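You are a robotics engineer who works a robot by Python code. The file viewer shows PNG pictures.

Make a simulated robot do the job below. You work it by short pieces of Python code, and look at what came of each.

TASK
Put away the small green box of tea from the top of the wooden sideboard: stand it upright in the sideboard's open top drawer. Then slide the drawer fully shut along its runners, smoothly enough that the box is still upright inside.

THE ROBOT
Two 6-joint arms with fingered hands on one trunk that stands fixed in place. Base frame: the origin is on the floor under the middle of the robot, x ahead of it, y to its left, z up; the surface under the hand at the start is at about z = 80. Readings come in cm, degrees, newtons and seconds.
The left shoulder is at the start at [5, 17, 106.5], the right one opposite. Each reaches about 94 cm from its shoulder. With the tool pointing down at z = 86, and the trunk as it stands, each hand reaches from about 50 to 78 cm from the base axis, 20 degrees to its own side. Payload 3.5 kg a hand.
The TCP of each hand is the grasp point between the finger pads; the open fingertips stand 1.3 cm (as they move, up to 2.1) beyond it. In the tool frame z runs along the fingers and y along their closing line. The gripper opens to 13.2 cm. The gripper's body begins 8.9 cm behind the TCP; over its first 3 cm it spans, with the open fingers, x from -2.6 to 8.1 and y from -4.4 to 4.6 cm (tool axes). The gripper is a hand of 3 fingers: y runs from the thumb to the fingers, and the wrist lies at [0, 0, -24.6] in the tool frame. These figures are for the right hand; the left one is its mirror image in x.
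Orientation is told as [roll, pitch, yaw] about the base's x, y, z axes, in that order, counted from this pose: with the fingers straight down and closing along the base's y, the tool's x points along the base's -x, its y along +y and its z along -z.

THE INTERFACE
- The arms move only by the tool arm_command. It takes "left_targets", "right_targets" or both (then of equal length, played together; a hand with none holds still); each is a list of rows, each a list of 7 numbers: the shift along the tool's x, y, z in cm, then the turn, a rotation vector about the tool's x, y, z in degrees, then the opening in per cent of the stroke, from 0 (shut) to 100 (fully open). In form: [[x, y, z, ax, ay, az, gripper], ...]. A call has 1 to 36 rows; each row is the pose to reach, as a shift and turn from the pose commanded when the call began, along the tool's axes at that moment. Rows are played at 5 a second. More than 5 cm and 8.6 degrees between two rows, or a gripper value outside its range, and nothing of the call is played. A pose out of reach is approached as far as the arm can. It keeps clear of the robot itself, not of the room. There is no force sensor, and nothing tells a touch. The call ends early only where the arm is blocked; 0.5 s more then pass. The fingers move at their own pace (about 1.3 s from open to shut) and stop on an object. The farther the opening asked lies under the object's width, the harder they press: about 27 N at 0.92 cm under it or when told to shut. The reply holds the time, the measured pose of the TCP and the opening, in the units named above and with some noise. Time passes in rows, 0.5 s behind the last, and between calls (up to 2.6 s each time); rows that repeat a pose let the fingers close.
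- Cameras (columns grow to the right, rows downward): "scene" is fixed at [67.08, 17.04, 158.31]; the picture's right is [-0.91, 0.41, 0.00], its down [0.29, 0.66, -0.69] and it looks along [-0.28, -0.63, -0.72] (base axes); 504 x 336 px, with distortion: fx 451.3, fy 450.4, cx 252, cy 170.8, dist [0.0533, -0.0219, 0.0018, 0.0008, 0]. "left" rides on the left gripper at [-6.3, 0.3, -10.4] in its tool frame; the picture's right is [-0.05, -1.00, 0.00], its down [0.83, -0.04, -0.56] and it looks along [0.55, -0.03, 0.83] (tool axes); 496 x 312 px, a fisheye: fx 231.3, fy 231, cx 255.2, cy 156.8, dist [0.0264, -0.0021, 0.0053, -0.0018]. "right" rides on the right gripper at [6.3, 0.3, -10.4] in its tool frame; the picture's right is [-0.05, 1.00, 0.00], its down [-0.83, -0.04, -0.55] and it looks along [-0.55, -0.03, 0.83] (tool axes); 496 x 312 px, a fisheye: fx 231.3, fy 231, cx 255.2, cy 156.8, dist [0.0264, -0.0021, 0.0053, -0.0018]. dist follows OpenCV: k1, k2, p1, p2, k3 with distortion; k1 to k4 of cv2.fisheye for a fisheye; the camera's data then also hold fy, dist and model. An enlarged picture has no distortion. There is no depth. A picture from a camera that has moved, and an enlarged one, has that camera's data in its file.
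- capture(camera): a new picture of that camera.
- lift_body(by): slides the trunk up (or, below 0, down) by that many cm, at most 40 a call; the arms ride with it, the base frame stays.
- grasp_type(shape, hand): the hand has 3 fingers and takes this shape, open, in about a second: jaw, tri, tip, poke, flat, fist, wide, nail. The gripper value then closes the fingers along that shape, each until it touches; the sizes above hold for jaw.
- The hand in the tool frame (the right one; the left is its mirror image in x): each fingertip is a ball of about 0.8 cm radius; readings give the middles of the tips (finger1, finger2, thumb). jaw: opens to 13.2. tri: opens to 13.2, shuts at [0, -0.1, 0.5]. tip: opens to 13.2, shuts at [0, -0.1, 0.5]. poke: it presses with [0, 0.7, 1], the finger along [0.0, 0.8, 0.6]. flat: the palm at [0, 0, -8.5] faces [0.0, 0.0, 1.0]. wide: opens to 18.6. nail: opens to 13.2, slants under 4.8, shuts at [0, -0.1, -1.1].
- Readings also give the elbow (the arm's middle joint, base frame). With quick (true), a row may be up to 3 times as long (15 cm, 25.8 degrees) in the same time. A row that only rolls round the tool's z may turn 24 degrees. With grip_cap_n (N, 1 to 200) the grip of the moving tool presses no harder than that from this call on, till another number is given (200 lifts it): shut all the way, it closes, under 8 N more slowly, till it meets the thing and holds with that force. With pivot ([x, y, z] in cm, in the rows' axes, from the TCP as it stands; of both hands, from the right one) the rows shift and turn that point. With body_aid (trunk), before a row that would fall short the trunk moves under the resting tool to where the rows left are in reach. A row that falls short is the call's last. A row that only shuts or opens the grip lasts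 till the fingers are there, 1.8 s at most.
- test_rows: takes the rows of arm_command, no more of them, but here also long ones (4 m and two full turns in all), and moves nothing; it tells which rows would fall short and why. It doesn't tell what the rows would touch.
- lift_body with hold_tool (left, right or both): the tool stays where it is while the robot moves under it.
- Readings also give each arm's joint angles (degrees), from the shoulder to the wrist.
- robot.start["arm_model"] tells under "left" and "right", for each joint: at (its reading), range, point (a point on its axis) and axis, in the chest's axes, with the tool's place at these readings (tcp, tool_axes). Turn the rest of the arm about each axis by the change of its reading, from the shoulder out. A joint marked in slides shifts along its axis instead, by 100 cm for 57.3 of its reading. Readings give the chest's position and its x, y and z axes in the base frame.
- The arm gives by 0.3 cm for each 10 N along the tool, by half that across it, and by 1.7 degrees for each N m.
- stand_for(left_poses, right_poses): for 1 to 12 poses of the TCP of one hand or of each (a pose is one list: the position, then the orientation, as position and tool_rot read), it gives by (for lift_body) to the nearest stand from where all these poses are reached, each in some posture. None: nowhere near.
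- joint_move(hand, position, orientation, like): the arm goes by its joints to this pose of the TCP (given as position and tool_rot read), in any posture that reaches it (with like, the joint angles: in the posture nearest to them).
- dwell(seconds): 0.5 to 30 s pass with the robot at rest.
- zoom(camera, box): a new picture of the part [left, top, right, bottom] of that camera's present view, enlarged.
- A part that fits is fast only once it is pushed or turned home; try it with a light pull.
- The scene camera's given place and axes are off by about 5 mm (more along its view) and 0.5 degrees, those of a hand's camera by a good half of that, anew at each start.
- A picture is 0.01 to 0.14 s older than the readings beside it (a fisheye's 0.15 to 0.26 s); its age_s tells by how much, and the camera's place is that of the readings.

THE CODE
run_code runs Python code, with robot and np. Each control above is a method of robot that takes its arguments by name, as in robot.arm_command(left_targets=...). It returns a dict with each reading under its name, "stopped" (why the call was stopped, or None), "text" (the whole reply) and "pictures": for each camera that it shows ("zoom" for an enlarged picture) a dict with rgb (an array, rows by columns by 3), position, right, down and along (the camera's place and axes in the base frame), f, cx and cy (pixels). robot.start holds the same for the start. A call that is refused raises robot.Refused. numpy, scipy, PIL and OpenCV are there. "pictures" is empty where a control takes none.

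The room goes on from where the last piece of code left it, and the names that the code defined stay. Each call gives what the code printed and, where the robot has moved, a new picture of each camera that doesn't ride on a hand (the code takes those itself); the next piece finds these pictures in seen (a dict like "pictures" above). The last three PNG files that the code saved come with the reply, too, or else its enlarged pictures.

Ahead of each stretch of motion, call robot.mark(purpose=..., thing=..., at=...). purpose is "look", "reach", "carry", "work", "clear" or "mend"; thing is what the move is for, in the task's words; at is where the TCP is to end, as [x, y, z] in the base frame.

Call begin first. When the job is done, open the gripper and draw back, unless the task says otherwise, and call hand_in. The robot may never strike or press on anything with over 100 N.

Request:
begin()

```text
The code runs in /workdir/runs/start0.
clock: 0.0
left_position: [55.74, -3.05, 105.33]
left_tool_rot: [0.0, 0.0, 0.0]
left_width: 13.2
left_shape: jaw
left_fingertips: [[-1.21, 7.41, 0.47], [1.27, 7.43, 0.54], [-0.07, -7.5, 0.43]]
left_joint angles: [-21.4, 113.4, 0.0, 10.0, 0.0, -113.4, 111.4]
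left_elbow: [47.35, 0.53, 126.34]
right_position: [22.05, -68.32, 102.02]
right_tool_rot: [-0.1, 0.0, 0.0]
right_width: 13.18
right_shape: jaw
right_fingertips: [[1.24, 7.38, 0.54], [-1.17, 7.43, 0.47], [-0.02, -7.54, 0.39]]
right_joint angles: [71.6, 110.6, 0.0, 9.0, 0.0, -110.6, -161.6]
right_elbow: [19.34, -59.03, 123.37]
trunk travel left (down, up): [-55.0, 16.0]
chest position: [0.09, -0.13, 106.35]
chest axes: [[1.0, 0.0, -0.0006], [0.0, 1.0, 0.0009], [0.0006, -0.0009, 1.0]]
at 0 s; pictures: scene
```

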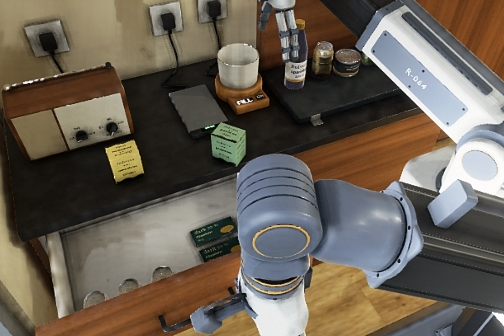

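```python
import json
from PIL import Image
print({k:v for k,v in robot.start.items() if k not in('pictures',)})
def save(p,name,s=2):
    im=Image.fromarray(p['rgb']); im=im.resize((im.width*s,im.height*s),Image.LANCZOS); im.save(name)
P={}
for c in ['scene','left','right']:
    r=robot.capture(camera=c)
    P[c]=r['pictures'][c]
    print(c,{k:v for k,v in P[c].items() if k!='rgb'})
    save(P[c],c+'.png',3 if c=='scene' else 2)
```

```text
{'stopped': None, 'text': 'clock: 0.0\nleft_position: [55.74, -3.05, 105.33]\nleft_tool_rot: [0.0, 0.0, 0.0]\nleft_width: 13.2\nleft_shape: jaw\nleft_fingertips: [[-1.21, 7.41, 0.47], [1.27, 7.43, 0.54], [-0.07, -7.5, 0.43]]\nleft_joint angles: [-21.4, 113.4, 0.0, 10.0, 0.0, -113.4, 111.4]\nleft_elbow: [47.35, 0.53, 126.34]\nright_position: [22.05, -68.32, 102.02]\nright_tool_rot: [-0.1, 0.0, 0.0]\nright_width: 13.18\nright_shape: jaw\nright_fingertips: [[1.24, 7.38, 0.54], [-1.17, 7.43, 0.47], [-0.02, -7.54, 0.39]]\nright_joint angles: [71.6, 110.6, 0.0, 9.0, 0.0, -110.6, -161.6]\nright_elbow: [19.34, -59.03, 123.37]\ntrunk travel left (down, up): [-55.0, 16.0]\nchest position: [0.09, -0.13, 106.35]\nchest axes: [[1.0, 0.0, -0.0006], [0.0, 1.0, 0.0009], [0.0006, -0.0009, 1.0]]', 'clock': 0.0, 'left_position': [55.74, -3.05, 105.33], 'left_tool_rot': [0.0, 0.0, 0.0], 'left_width': 13.2, 'left_shape': 'jaw', 'left_fingertips': [[-1.21, 7.41, 0.47], [1.27, 7.43, 0.54], [-0.07, -7.5, 0.43]], 'left_joint angles': [-21.4, 113.4, 0.0, 10.0, 0.0, -113.4, 111.4], 'left_elbow': [47.35, 0.53, 126.34], 'right_position': [22.05, -68.32, 102.02], 'right_tool_rot': [-0.1, 0.0, 0.0], 'right_width': 13.18, 'right_shape': 'jaw', 'right_fingertips': [[1.24, 7.38, 0.54], [-1.17, 7.43, 0.47], [-0.02, -7.54, 0.39]], 'right_joint angles': [71.6, 110.6,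 0.0, 9.0, 0.0, -110.6, -161.6], 'right_elbow': [19.34, -59.03, 123.37], 'trunk travel left (down, up)': [-55.0, 16.0], 'chest position': [0.09, -0.13, 106.35], 'chest axes': [[1.0, 0.0, -0.0006], [0.0, 1.0, 0.0009], [0.0006, -0.0009, 1.0]], 'arm_model': {'left': {'at': [-21.44, 113.41, 0.0, 9.96, 0.0, -113.41, 111.43], 'range': [[-107.0, 107.0], [38.0, 138.0], [0.0, 0.0], [0.0, 16.0], [-164.0, 164.0], [-115.0, 115.0], [-172.0, 172.0]], 'point': [[4.95, 17.08, -12.94], [4.94, 17.1, 0.06], [30.56, 7.04, 12.0], [47.11, 0.55, 19.72], [47.11, 0.55, 19.72], [55.65, -2.8, 23.7], [55.65, -2.8, 17.2]], 'axis': [[-0.0006, 0.0009, 1.0], [-0.3655, -0.9308, 0.0006], [0.0, 0.0, 0.0], [0.854, -0.335, 0.398], [-0.854, 0.335, -0.398], [-0.3655, -0.9308, 0.0006], [-0.0005, 0.0009, 1.0]], 'slides': [False, False, False, True, False, False, False], 'tcp': [55.66, -2.82, -0.94], 'tool_axes': [[-1.0, 0.0001, -0.0005], [0.0001, 1.0, -0.0009], [0.0005, -0.0009, -1.0]]}, 'right': {'at': [71.62, 110.63, 0.0, 8.96, 0.0, -110.62, -161.61], 'range': [[-107.0, 107.0], [38.0, 138.0], [0.0, 0.0], [0.0, 16.0], [-164.0, 164.0], [-115.0, 115.0], [-172.0, 172.0]], 'point': [[4.95, -16.92, -12.91], [4.94, -16.9, 0.09], [13.79, -43.54, 10.69], [18.99, -59.2, 16.92], [18.99, -59.2, 16.92], [21.94, -68.07, 20.45], [21.94, -68.08, 13.95]], 'axis': [[0.0006, -0.0009, -1.0], [-0.949, -0.3153, -0.0002], [0.0, 0.0, 0.0], [0.2949, -0.8878, 0.3532], [0.2949, -0.8878, 0.3532], [-0.949, -0.3153, -0.0002], [0.0005, -0.001, -1.0]], 'slides': [False, False, False, True, False, False, False], 'tcp': [21.95, -68.1, -4.18], 'tool_axes': [[-1.0, 0.0001, -0.0005], [0.0001, 1.0, -0.001], [0.0005, -0.001, -1.0]]}}}
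scene {'position': array([ 67.08,  17.04, 158.31]), 'right': array([-0.9127,  0.4086,  0.    ]), 'down': array([ 0.2941,  0.6569, -0.6942]), 'along': array([-0.2837, -0.6336, -0.7197]), 'f': 451.3, 'cx': 252.0, 'cy': 170.8, 'fy': 450.4, 'dist': array([ 0.0533, -0.0219,  0.0018,  0.0008,  0.    ]), 'model': 'radial', 'age_s': 0.037}
left {'position': array([ 62.02,  -2.79, 115.72]), 'right': array([ 0.0519, -0.9987, -0.0013]), 'down': array([-0.8302, -0.0439,  0.5558]), 'along': array([-0.5551, -0.0277, -0.8313]), 'f': 231.3, 'cx': 255.2, 'cy': 156.8, 'fy': 231.0, 'dist': array([ 0.0264, -0.0021,  0.0053, -0.0018]), 'model': 'fisheye', 'age_s': 0.168}
right {'position': array([ 15.77, -67.86, 112.49]), 'right': array([5.310e-02, 9.985e-01, 1.000e-04]), 'down': array([ 0.83  , -0.0442,  0.556 ]), 'along': array([ 0.5551, -0.0295, -0.8313]), 'f': 231.3, 'cx': 255.2, 'cy': 156.8, 'fy': 231.0, 'dist': array([ 0.0264, -0.0021,  0.0053, -0.0018]), 'model': 'fisheye', 'age_s': 0.186}
at 0 s; pictures: scene.png, left.png, right.png
```

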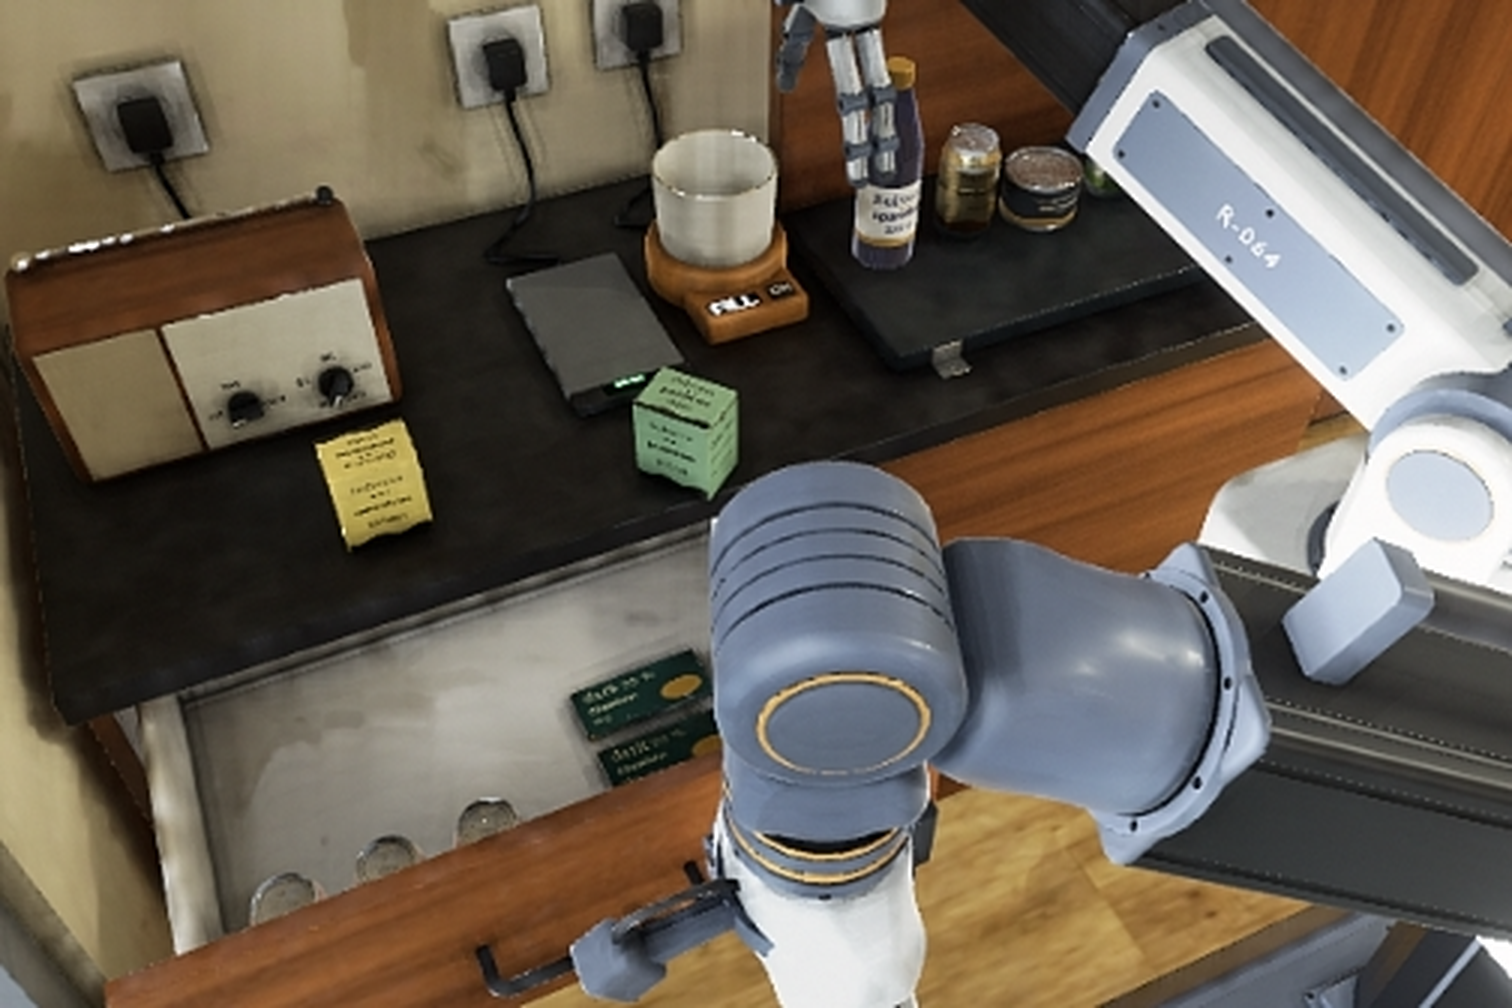

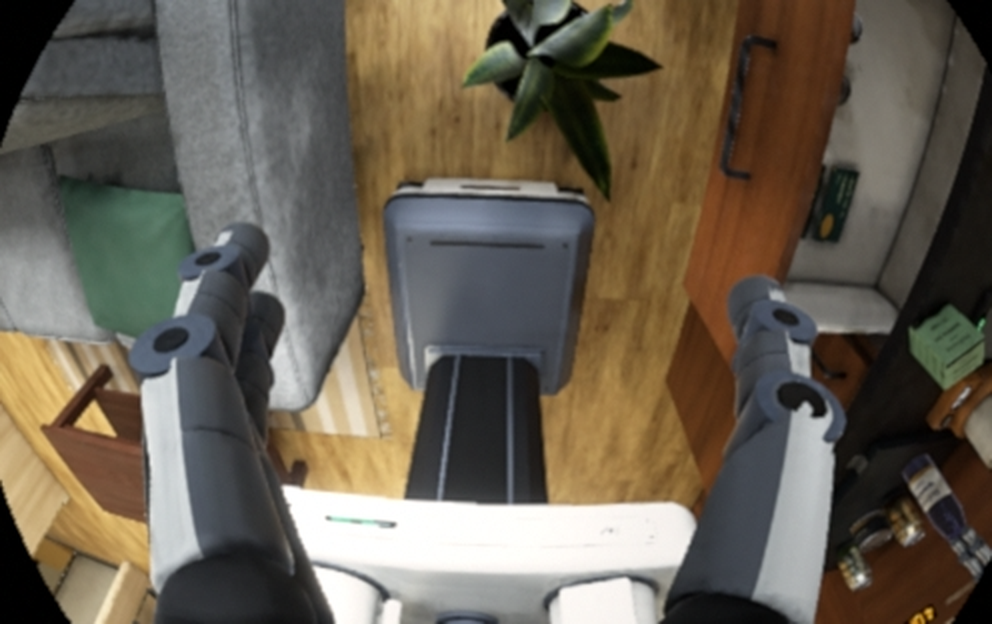

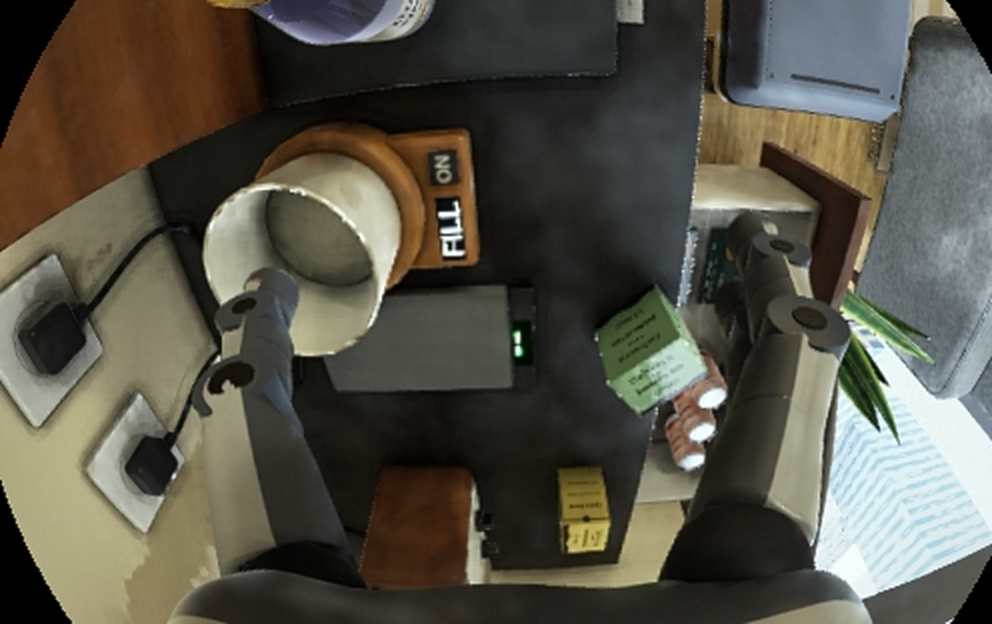

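```python
Z={}
def zoom(cam,box,name,s=2):
    r=robot.zoom(camera=cam,box=box)
    p=r['pictures']['zoom']; Z[name]=p
    print(name,p['rgb'].shape,{k:v for k,v in p.items() if k!='rgb'})
    save(p,name+'.png',s)
    return p
zoom('scene',[186,110,276,170],'z1')
zoom('right',[280,130,380,220],'z2')
zoom('scene',[0,150,280,336],'z3')
```

```text
z1 (332, 504, 3) {'position': array([ 67.08,  17.04, 158.31]), 'right': array([-0.9127,  0.4086,  0.    ]), 'down': array([ 0.2941,  0.6569, -0.6942]), 'along': array([-0.2837, -0.6336, -0.7197]), 'f': 2492.2, 'cx': 367.5, 'cy': 336.2, 'age_s': 0.037}
z2 (496, 496, 3) {'position': array([ 15.77, -67.86, 112.49]), 'right': array([5.310e-02, 9.985e-01, 1.000e-04]), 'down': array([ 0.83  , -0.0442,  0.556 ]), 'along': array([ 0.5551, -0.0295, -0.8313]), 'f': 988.7, 'cx': -106.7, 'cy': 158.3, 'age_s': 0.186}
z3 (332, 504, 3) {'position': array([ 67.08,  17.04, 158.31]), 'right': array([-0.9127,  0.4086,  0.    ]), 'down': array([ 0.2941,  0.6569, -0.6942]), 'along': array([-0.2837, -0.6336, -0.7197]), 'f': 809.7, 'cx': 450.1, 'cy': 37.2, 'age_s': 0.037}
at 0 s; pictures: z1.png, z2.png, z3.png
```

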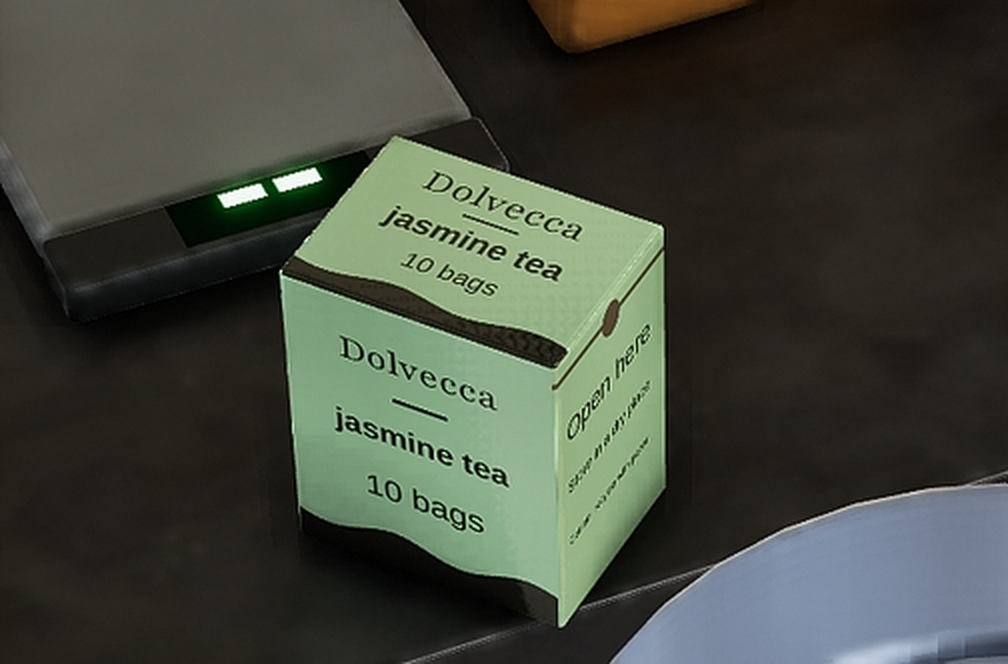

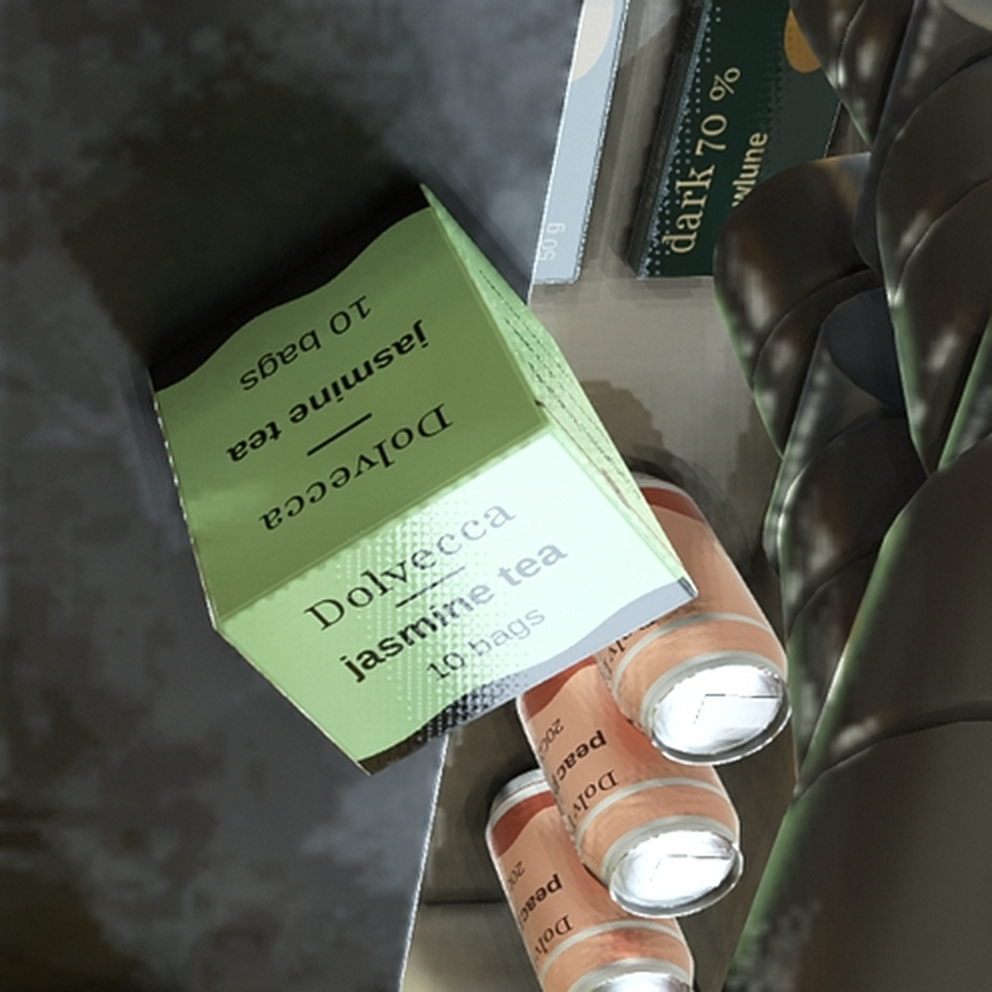

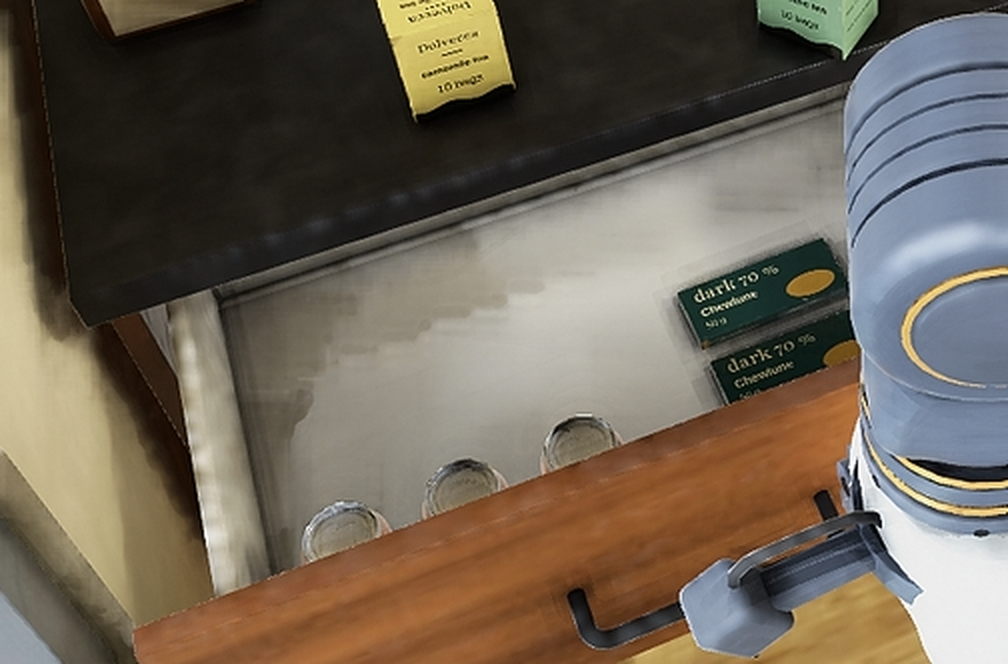

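```python
import cv2
def ray(p,u,v,s=2):
    u=(u+0.5)/s-0.5; v=(v+0.5)/s-0.5
    x=(u-p['cx'])/p['f']; y=(v-p['cy'])/p.get('fy',p['f'])
    if p.get('model')=='fisheye':
        K=np.eye(3); q=cv2.fisheye.undistortPoints(np.array([[[x,y]]],float),K,np.array(p['dist'],float)); x,y=q[0,0]
    elif p.get('model')=='radial':
        K=np.eye(3); q=cv2.undistortPoints(np.array([[[x,y]]],float),K,np.array(p['dist'],float)); x,y=q[0,0]
    d=np.array(p['along'])+x*np.array(p['right'])+y*np.array(p['down'])
    return np.array(p['position'],float),d/np.linalg.norm(d)
def tri(*rays):
    A=np.zeros((3,3));b=np.zeros(3)
    for o,d in rays:
        M=np.eye(3)-np.outer(d,d);A+=M;b+=M@o
    X=np.linalg.solve(A,b)
    return X,[round(float(np.linalg.norm(np.cross(X-o,d))),2) for o,d in rays]
def onz(r,z):
    o,d=r; return o+d*(z-o[2])/d[2]
def ony(r,y):
    o,d=r; return o+d*(y-o[1])/d[1]
np.set_printoptions(precision=2,suppress=True)
pts={'A':((395,137),(220,626)),'B':((664,226),(553,425)),'C':((556,366),(696,594)),'D':((281,270),(367,773)),"B'":((666,488),(420,182))}
for k,(a,b) in pts.items():
    print(k,tri(ray(Z['z1'],*a),ray(Z['z2'],*b)))
zoom('right',[335,50,445,160],'z4')
zoom('right',[290,150,420,280],'z5')
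zoom('left',[335,0,496,200],'z6')
```

```text
A (array([ 39.25, -62.14,  88.  ]), [0.54, 0.54])
B (array([ 35.11, -57.22,  88.05]), [0.4, 0.4])
C (array([ 38.88, -54.22,  87.91]), [0.4, 0.4])
D (array([ 43.03, -59.23,  87.87]), [0.51, 0.51])
B' (array([ 35.17, -57.21,  80.35]), [0.37, 0.37])
z4 (496, 496, 3) {'position': array([ 15.77, -67.86, 112.49]), 'right': array([0.05, 1.  , 0.  ]), 'down': array([ 0.83, -0.04,  0.56]), 'along': array([ 0.56, -0.03, -0.83]), 'f': 630.1, 'cx': -226.0, 'cy': 445.6, 'age_s': 0.186}
z5 (496, 496, 3) {'position': array([ 15.77, -67.86, 112.49]), 'right': array([0.05, 1.  , 0.  ]), 'down': array([ 0.83, -0.04,  0.56]), 'along': array([ 0.56, -0.03, -0.83]), 'f': 618.9, 'cx': -93.9, 'cy': 37.9, 'age_s': 0.186}
z6 (496, 496, 3) {'position': array([ 62.02,  -2.79, 115.72]), 'right': array([ 0.05, -1.  , -0.  ]), 'down': array([-0.83, -0.04,  0.56]), 'along': array([-0.56, -0.03, -0.83]), 'f': 203.5, 'cx': 59.4, 'cy': 436.2, 'age_s': 0.168}
at 0 s; pictures: z4.png, z5.png, z6.png
```

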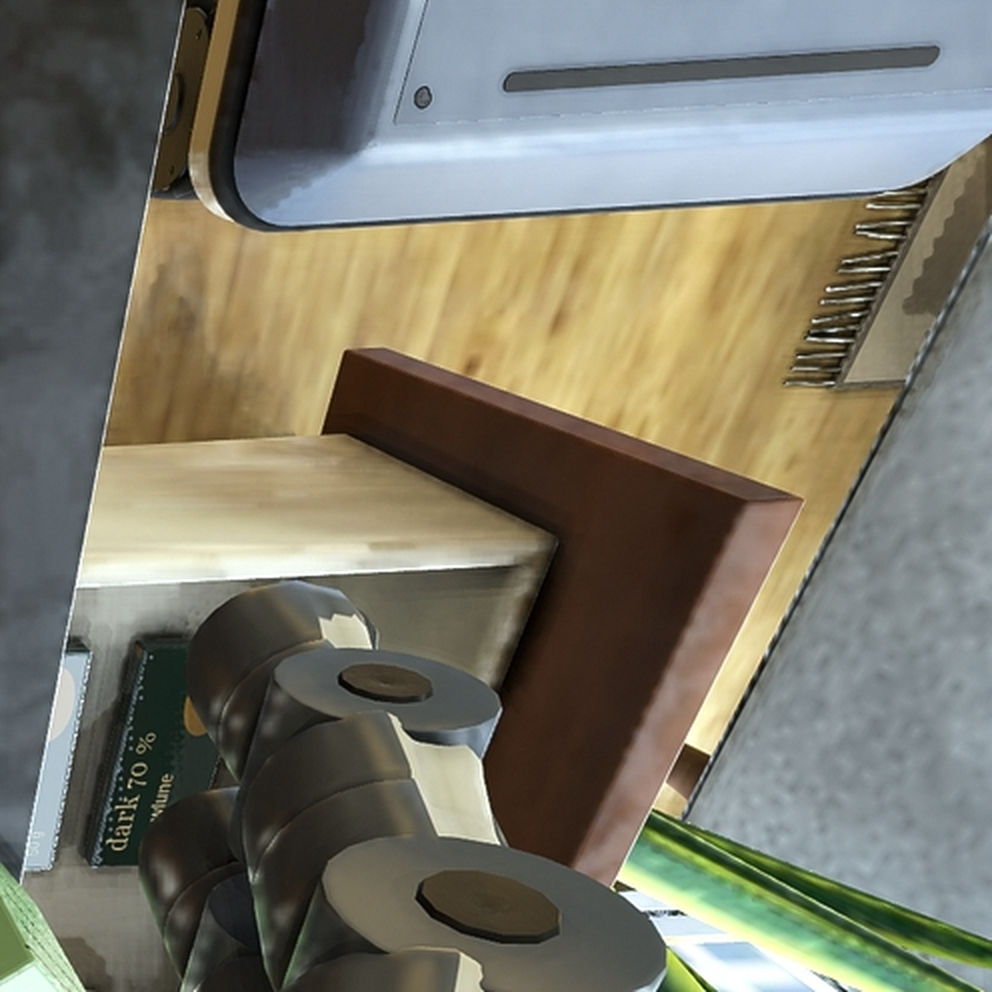

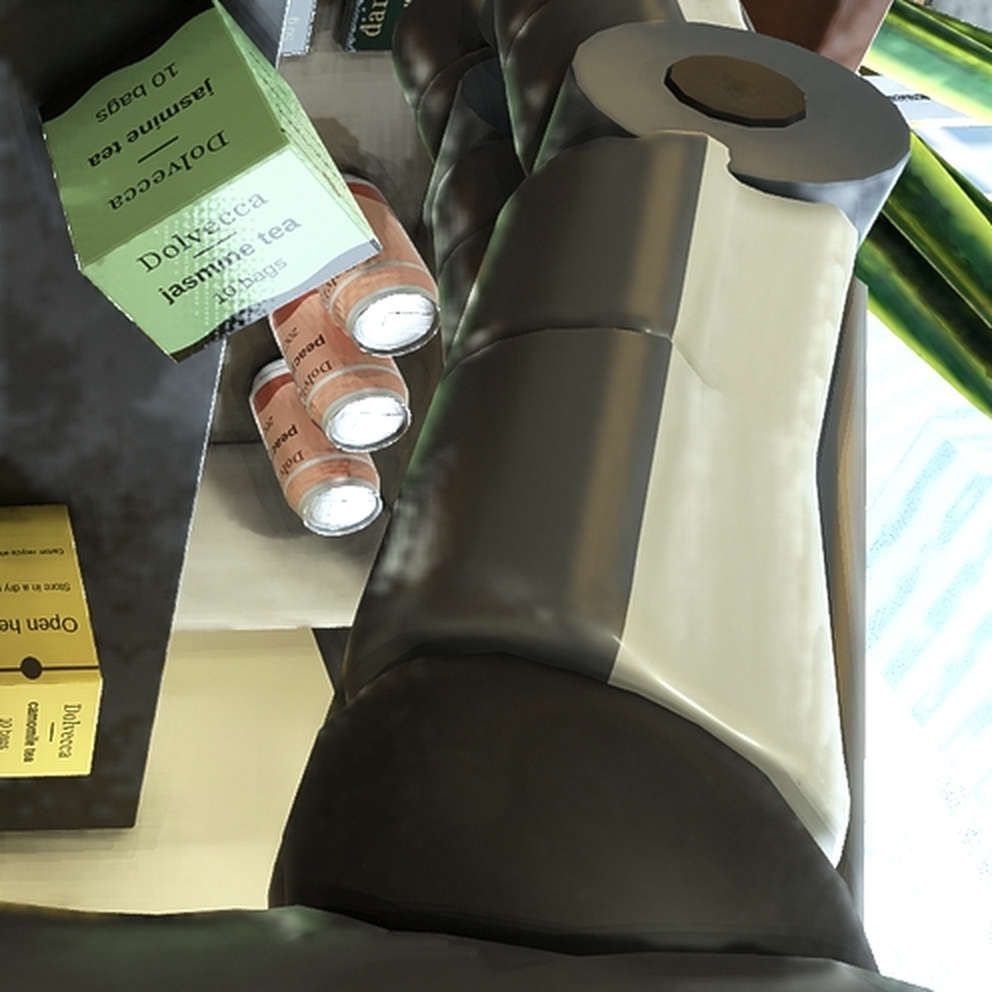

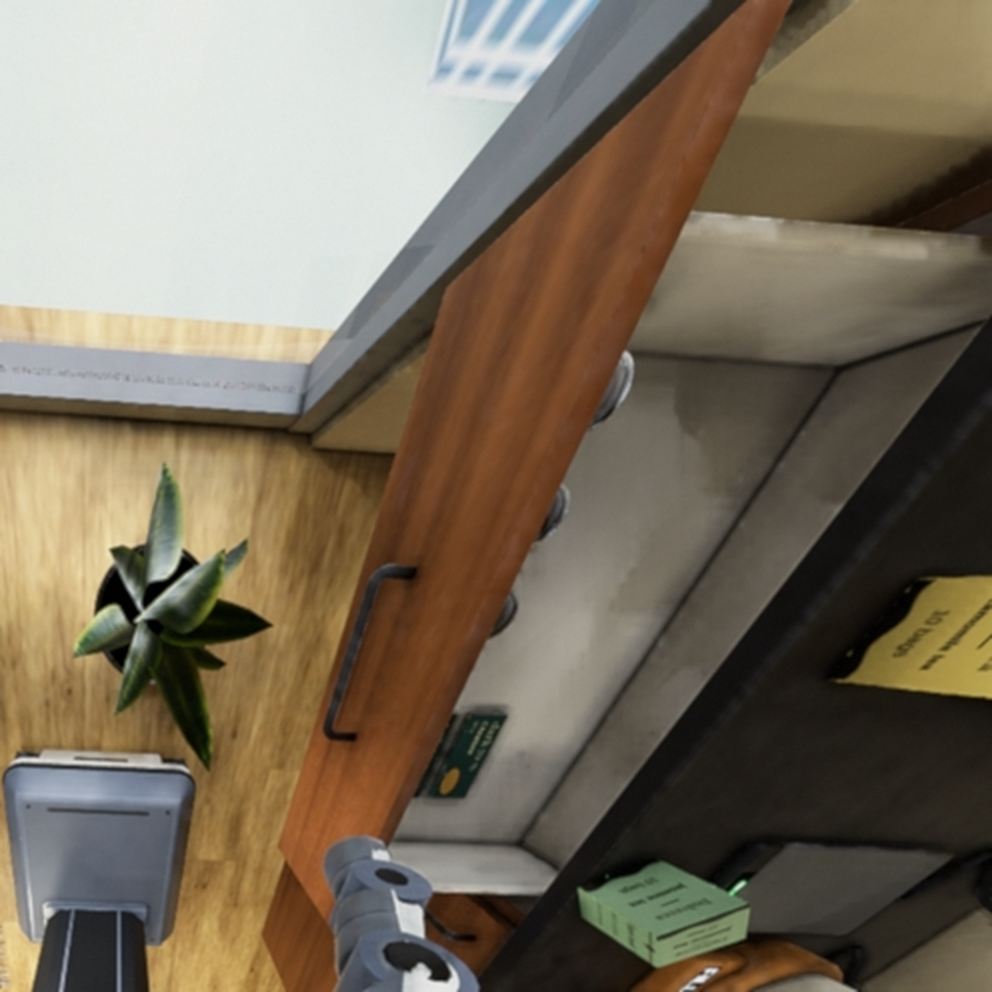

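```python
print('back corner floor',tri(ray(Z['z3'],222,303),ray(Z['z6'],835,368)))
print('choc1',tri(ray(Z['z3'],678,293),ray(Z['z6'],506,714)))
print('choc2',tri(ray(Z['z3'],824,238),ray(Z['z6'],468,797)))
print('handle a',tri(ray(Z['z3'],577,595),ray(Z['z6'],413,573)))
print('handle b',tri(ray(Z['z3'],822,494),ray(Z['z6'],354,737)))
print('front low-x bottom',tri(ray(Z['z4'],383,349),ray(Z['z6'],279,846)))
print('can1',tri(ray(Z['z3'],580,445),ray(Z['z5'],395,320)))
print('can2',tri(ray(Z['z3'],461,488),ray(Z['z5'],367,418)))
print('can3',tri(ray(Z['z3'],341,531),ray(Z['z5'],342,506)))
for uv in [(72,300),(840,58),(500,168)]: print('counter edge',onz(ray(Z['z3'],*uv),80.2))
for uv in [(137,826),(222,365),(283,30)]: print('counter edge r',onz(ray(Z['z5'],*uv),80.2))
for uv in [(183,3),(22,880)]: print('counter edge r',onz(ray(Z['z4'],*uv),80.2))
for z in (76,77,78):
    print(z,'front top', onz(ray(Z['z3'],134,632),z), onz(ray(Z['z3'],855,358),z), onz(ray(Z['z4'],803,499),z),onz(ray(Z['z4'],750,502),z),onz(ray(Z['z4'],615,880),z), onz(ray(Z['z6'],690,212),z), onz(ray(Z['z6'],392,838),z))
zoom('scene',[0,230,160,336],'z7')
zoom('left',[345,0,445,100],'z8')
zoom('left',[335,70,465,200],'z9')
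```

```text
back corner floor (array([ 85.47, -75.2 ,  52.18]), [0.27, 0.27])
choc1 (array([ 50.88, -63.41,  49.45]), [0.33, 0.33])
choc2 (array([ 39.51, -58.88,  55.91]), [0.28, 0.28])
handle a (array([ 66.44, -37.29,  56.3 ]), [0.23, 0.23])
handle b (array([ 49.97, -32.43,  65.36]), [0.51, 0.51])
front low-x bottom (array([ 28.27, -32.36,  54.3 ]), [0.2, 0.2])
can1 (array([ 62.99, -41.02,  67.23]), [0.55, 0.55])
can2 (array([ 70.59, -40.99,  67.17]), [0.68, 0.68])
can3 (array([ 78.01, -41.01,  67.26]), [0.68, 0.68])
counter edge [ 88.54 -54.87  80.2 ]
counter edge [ 39.39 -54.86  80.2 ]
counter edge [ 62.87 -54.63  80.2 ]
counter edge r [ 85.75 -54.45  80.2 ]
counter edge r [ 51.04 -54.5   80.2 ]
counter edge r [ 36.39 -54.54  80.2 ]
counter edge r [ 15.68 -54.55  80.2 ]
counter edge r [ 37.67 -54.5   80.2 ]
76 front top [ 88.51 -34.57  76.  ] [ 46.87 -34.86  76.  ] [ 28.46 -32.32  76.  ] [ 28.47 -33.81  76.  ] [ 41.61 -32.26  76.  ] [ 81.83 -33.84  76.  ] [ 41.74 -34.08  76.  ]
77 front top [ 88.25 -33.95  77.  ] [ 47.11 -34.23  77.  ] [ 28.11 -33.3   77.  ] [ 28.12 -34.74  77.  ] [ 40.9  -33.24  77.  ] [ 81.33 -33.06  77.  ] [ 42.25 -33.29  77.  ]
78 front top [ 87.99 -33.32  78.  ] [ 47.36 -33.6   78.  ] [ 27.76 -34.27  78.  ] [ 27.77 -35.67  78.  ] [ 40.2  -34.21  78.  ] [ 80.84 -32.28  78.  ] [ 42.76 -32.5   78.  ]
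z7 (332, 504, 3) {'position': array([ 67.08,  17.04, 158.31]), 'right': array([-0.91,  0.41,  0.  ]), 'down': array([ 0.29,  0.66, -0.69]), 'along': array([-0.28, -0.63, -0.72]), 'f': 1416.9, 'cx': 785.2, 'cy': -182.8, 'age_s': 0.037}
z8 (496, 496, 3) {'position': array([ 62.02,  -2.79, 115.72]), 'right': array([ 0.05, -1.  , -0.  ]), 'down': array([-0.83, -0.04,  0.56]), 'along': array([-0.56, -0.03, -0.83]), 'f': 563.8, 'cx': -234.3, 'cy': 624.0, 'age_s': 0.168}
z9 (496, 496, 3) {'position': array([ 62.02,  -2.79, 115.72]), 'right': array([ 0.05, -1.  , -0.  ]), 'down': array([-0.83, -0.04,  0.56]), 'along': array([-0.56, -0.03, -0.83]), 'f': 520.2, 'cx': -187.1, 'cy': 322.2, 'age_s': 0.168}
at 0 s; pictures: z7.png, z8.png, z9.png
```

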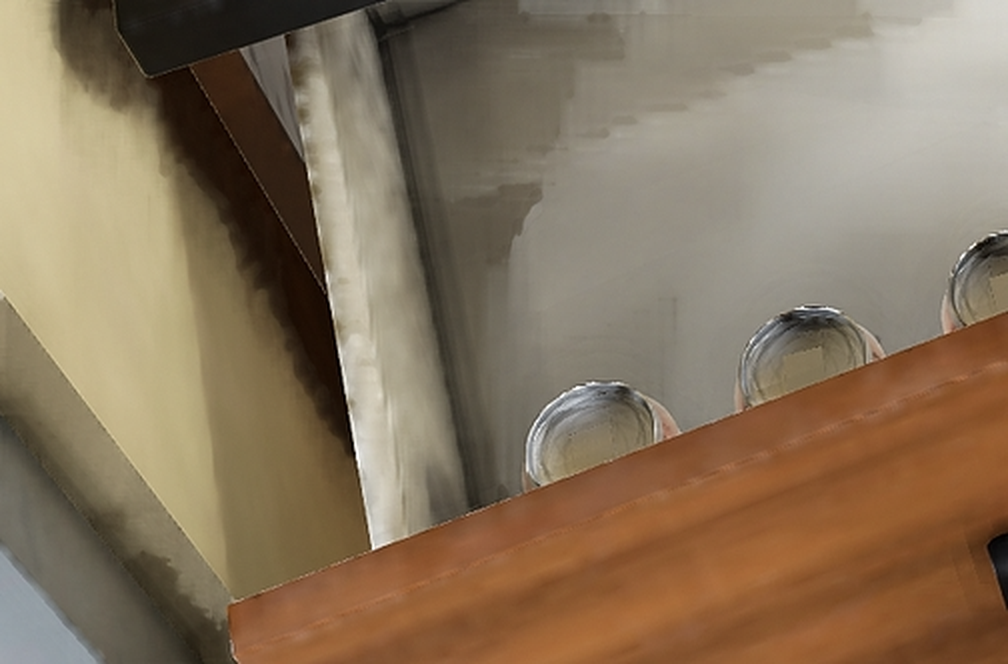

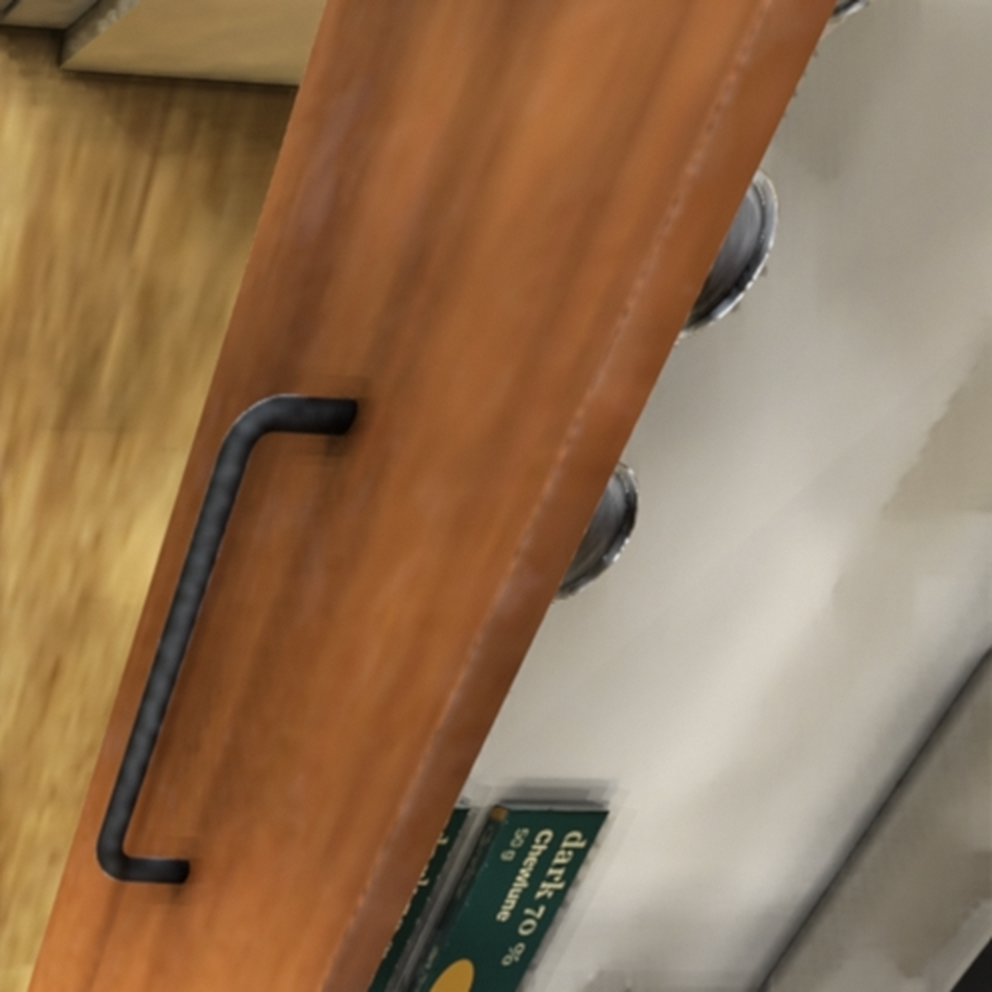

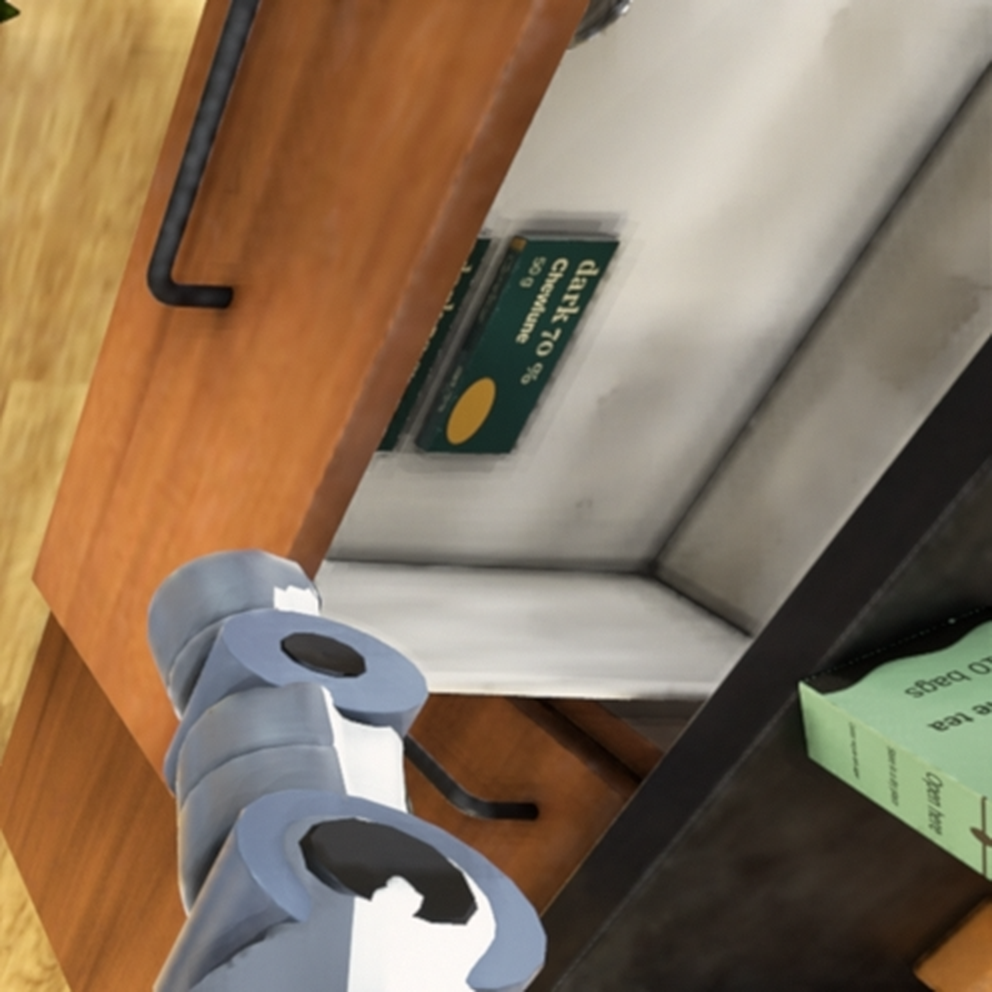

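```python
print('bar1 50g corner',tri(ray(Z['z3'],700,342),ray(Z['z2'],578,280)),tri(ray(Z['z9'],527,235),ray(Z['z2'],578,280)))
print('bar2 dark corner',tri(ray(Z['z3'],711,362),ray(Z['z2'],648,275)),tri(ray(Z['z9'],491,238),ray(Z['z2'],648,275)))
for z in (56,57,58):
    print(z,'floor corners',onz(ray(Z['z9'],652,572),z),onz(ray(Z['z6'],835,368),z),onz(ray(Z['z3'],222,303),z),onz(ray(Z['z9'],330,560),z), onz(ray(Z['z5'],215,441),z))
for y in (-32.5,-33,-33.5):
    print(y,'handle',ony(ray(Z['z8'],354,415),y),ony(ray(Z['z8'],186,871),y),ony(ray(Z['z3'],577,595),y),ony(ray(Z['z3'],822,494),y))
    print('   bottom corner',ony(ray(Z['z4'],383,349),y),ony(ray(Z['z9'],34,579),y),'top',ony(ray(Z['z4'],803,499),y),ony(ray(Z['z7'],230,645),y))
for y in (-34.5,-35):
    print('side top',ony(ray(Z['z4'],557,538),y),ony(ray(Z['z4'],343,433),y))
m=robot.start['arm_model']['right']
print(m)
```

```text
bar1 50g corner (array([ 51.27, -47.06,  62.78]), [2.47, 2.47]) (array([ 51.3 , -46.25,  61.83]), [1.79, 1.79])
bar2 dark corner (array([ 51.1 , -45.07,  62.95]), [2.49, 2.49]) (array([ 51.07, -44.32,  62.13]), [1.84, 1.84])
56 floor corners [ 31.47 -71.94  56.  ] [ 84.22 -70.6   56.  ] [ 84.63 -72.11  56.  ] [ 31.24 -50.4   56.  ] [ 84.91 -43.99  56.  ]
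57 floor corners [ 31.99 -70.79  57.  ] [ 83.84 -69.47  57.  ] [ 84.46 -71.24  57.  ] [ 31.76 -49.6   57.  ] [ 83.69 -44.42  57.  ]
58 floor corners [ 32.5  -69.63  58.  ] [ 83.47 -68.33  58.  ] [ 84.29 -70.37  58.  ] [ 32.27 -48.81  58.  ] [ 82.46 -44.84  58.  ]
-32.5 handle [ 65.98 -32.5   64.66] [ 49.63 -32.5   64.65] [ 66.41 -32.5   65.71] [ 50.35 -32.5   66.15]
   bottom corner [ 28.42 -32.5   54.31] [ 27.61 -32.5   53.84] top [ 28.4  -32.5   76.18] [ 88.22 -32.5   77.48]
-33 handle [ 66.05 -33.    63.81] [ 49.42 -33.    63.79] [ 66.4  -33.    64.77] [ 50.18 -33.    65.22]
   bottom corner [ 28.24 -33.    55.13] [ 27.03 -33.    52.8 ] top [ 28.22 -33.    76.7 ] [ 88.44 -33.    76.67]
-33.5 handle [ 66.11 -33.5   62.95] [ 49.21 -33.5   62.93] [ 66.4  -33.5   63.84] [ 50.02 -33.5   64.29]
   bottom corner [ 28.06 -33.5   55.96] [ 26.45 -33.5   51.76] top [ 28.04 -33.5   77.21] [ 88.65 -33.5   75.85]
side top [ 31.33 -34.5   70.37] [ 31.28 -34.5   56.52]
side top [ 31.09 -35.    71.  ] [ 31.05 -35.    57.36]
{'at': [71.62, 110.63, 0.0, 8.96, 0.0, -110.62, -161.61], 'range': [[-107.0, 107.0], [38.0, 138.0], [0.0, 0.0], [0.0, 16.0], [-164.0, 164.0], [-115.0, 115.0], [-172.0, 172.0]], 'point': [[4.95, -16.92, -12.91], [4.94, -16.9, 0.09], [13.79, -43.54, 10.69], [18.99, -59.2, 16.92], [18.99, -59.2, 16.92], [21.94, -68.07, 20.45], [21.94, -68.08, 13.95]], 'axis': [[0.0006, -0.0009, -1.0], [-0.949, -0.3153, -0.0002], [0.0, 0.0, 0.0], [0.2949, -0.8878, 0.3532], [0.2949, -0.8878, 0.3532], [-0.949, -0.3153, -0.0002], [0.0005, -0.001, -1.0]], 'slides': [False, False, False, True, False, False, False], 'tcp': [21.95, -68.1, -4.18], 'tool_axes': [[-1.0, 0.0001, -0.0005], [0.0001, 1.0, -0.001], [0.0005, -0.001, -1.0]]}
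at 0 s; pictures: none, as the robot has not moved
```

```python
for z in (57,58,59):
    print(z,'scene bar1',onz(ray(Z['z3'],678,293),z),onz(ray(Z['z3'],700,342),z),onz(ray(Z['z3'],824,238),z),'bar2',onz(ray(Z['z3'],711,362),z))
    print('   left bar1',onz(ray(Z['z9'],620,240),z),onz(ray(Z['z9'],527,235),z),onz(ray(Z['z9'],511,453),z),'bar2',onz(ray(Z['z9'],491,238),z))
    print('   right',onz(ray(Z['z2'],578,280),z),onz(ray(Z['z2'],648,275),z), onz(ray(Z['z4'],143,640),z))
print(tri(ray(Z['z3'],711,362),ray(Z['z2'],578,280)))
zoom('right',[330,100,380,170],'z10')
zoom('scene',[185,205,255,270],'z11')
zoom('scene',[240,60,504,230],'z12')
```

```text
57 scene bar1 [ 52.31 -57.87  57.  ] [ 52.25 -52.9   57.  ] [ 40.03 -58.25  57.  ] bar2 [ 52.1  -50.88  57.  ]
   left bar1 [ 51.81 -56.79  57.  ] [ 51.79 -51.66  57.  ] [ 39.55 -57.36  57.  ] bar2 [ 51.54 -49.81  57.  ]
   right [ 52.74 -43.42  57.  ] [ 52.66 -41.13  57.  ] [ 40.17 -41.34  57.  ]
58 scene bar1 [ 52.45 -57.13  58.  ] [ 52.4  -52.21  58.  ] [ 40.29 -57.5   58.  ] bar2 [ 52.24 -50.21  58.  ]
   left bar1 [ 51.98 -55.87  58.  ] [ 51.97 -50.83  58.  ] [ 39.93 -56.43  58.  ] bar2 [ 51.72 -49.01  58.  ]
   right [ 52.07 -43.86  58.  ] [ 52.   -41.61  58.  ] [ 39.73 -41.82  58.  ]
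59 scene bar1 [ 52.6 -56.4  59. ] [ 52.55 -51.52  59.  ] [ 40.56 -56.76  59.  ] bar2 [ 52.39 -49.54  59.  ]
   left bar1 [ 52.15 -54.95  59.  ] [ 52.14 -49.99  59.  ] [ 40.31 -55.5   59.  ] bar2 [ 51.9  -48.21  59.  ]
   right [ 51.41 -44.3   59.  ] [ 51.33 -42.09  59.  ] [ 39.29 -42.29  59.  ]
(array([ 51.41, -46.33,  61.69]), [1.87, 1.87])
z10 (496, 496, 3) {'position': array([ 15.77, -67.86, 112.49]), 'right': array([0.05, 1.  , 0.  ]), 'down': array([ 0.83, -0.04,  0.56]), 'along': array([ 0.56, -0.03, -0.83]), 'f': 1462.3, 'cx': -440.2, 'cy': 403.8, 'age_s': 0.186}
z11 (332, 504, 3) {'position': array([ 67.08,  17.04, 158.31]), 'right': array([-0.91,  0.41,  0.  ]), 'down': array([ 0.29,  0.66, -0.69]), 'along': array([-0.28, -0.63, -0.72]), 'f': 2311.7, 'cx': 415.7, 'cy': -175.5, 'age_s': 0.037}
z12 (332, 504, 3) {'position': array([ 67.08,  17.04, 158.31]), 'right': array([-0.91,  0.41,  0.  ]), 'down': array([ 0.29,  0.66, -0.69]), 'along': array([-0.28, -0.63, -0.72]), 'f': 874.1, 'cx': 23.2, 'cy': 215.8, 'age_s': 0.037}
at 0 s; pictures: z10.png, z11.png, z12.png
```

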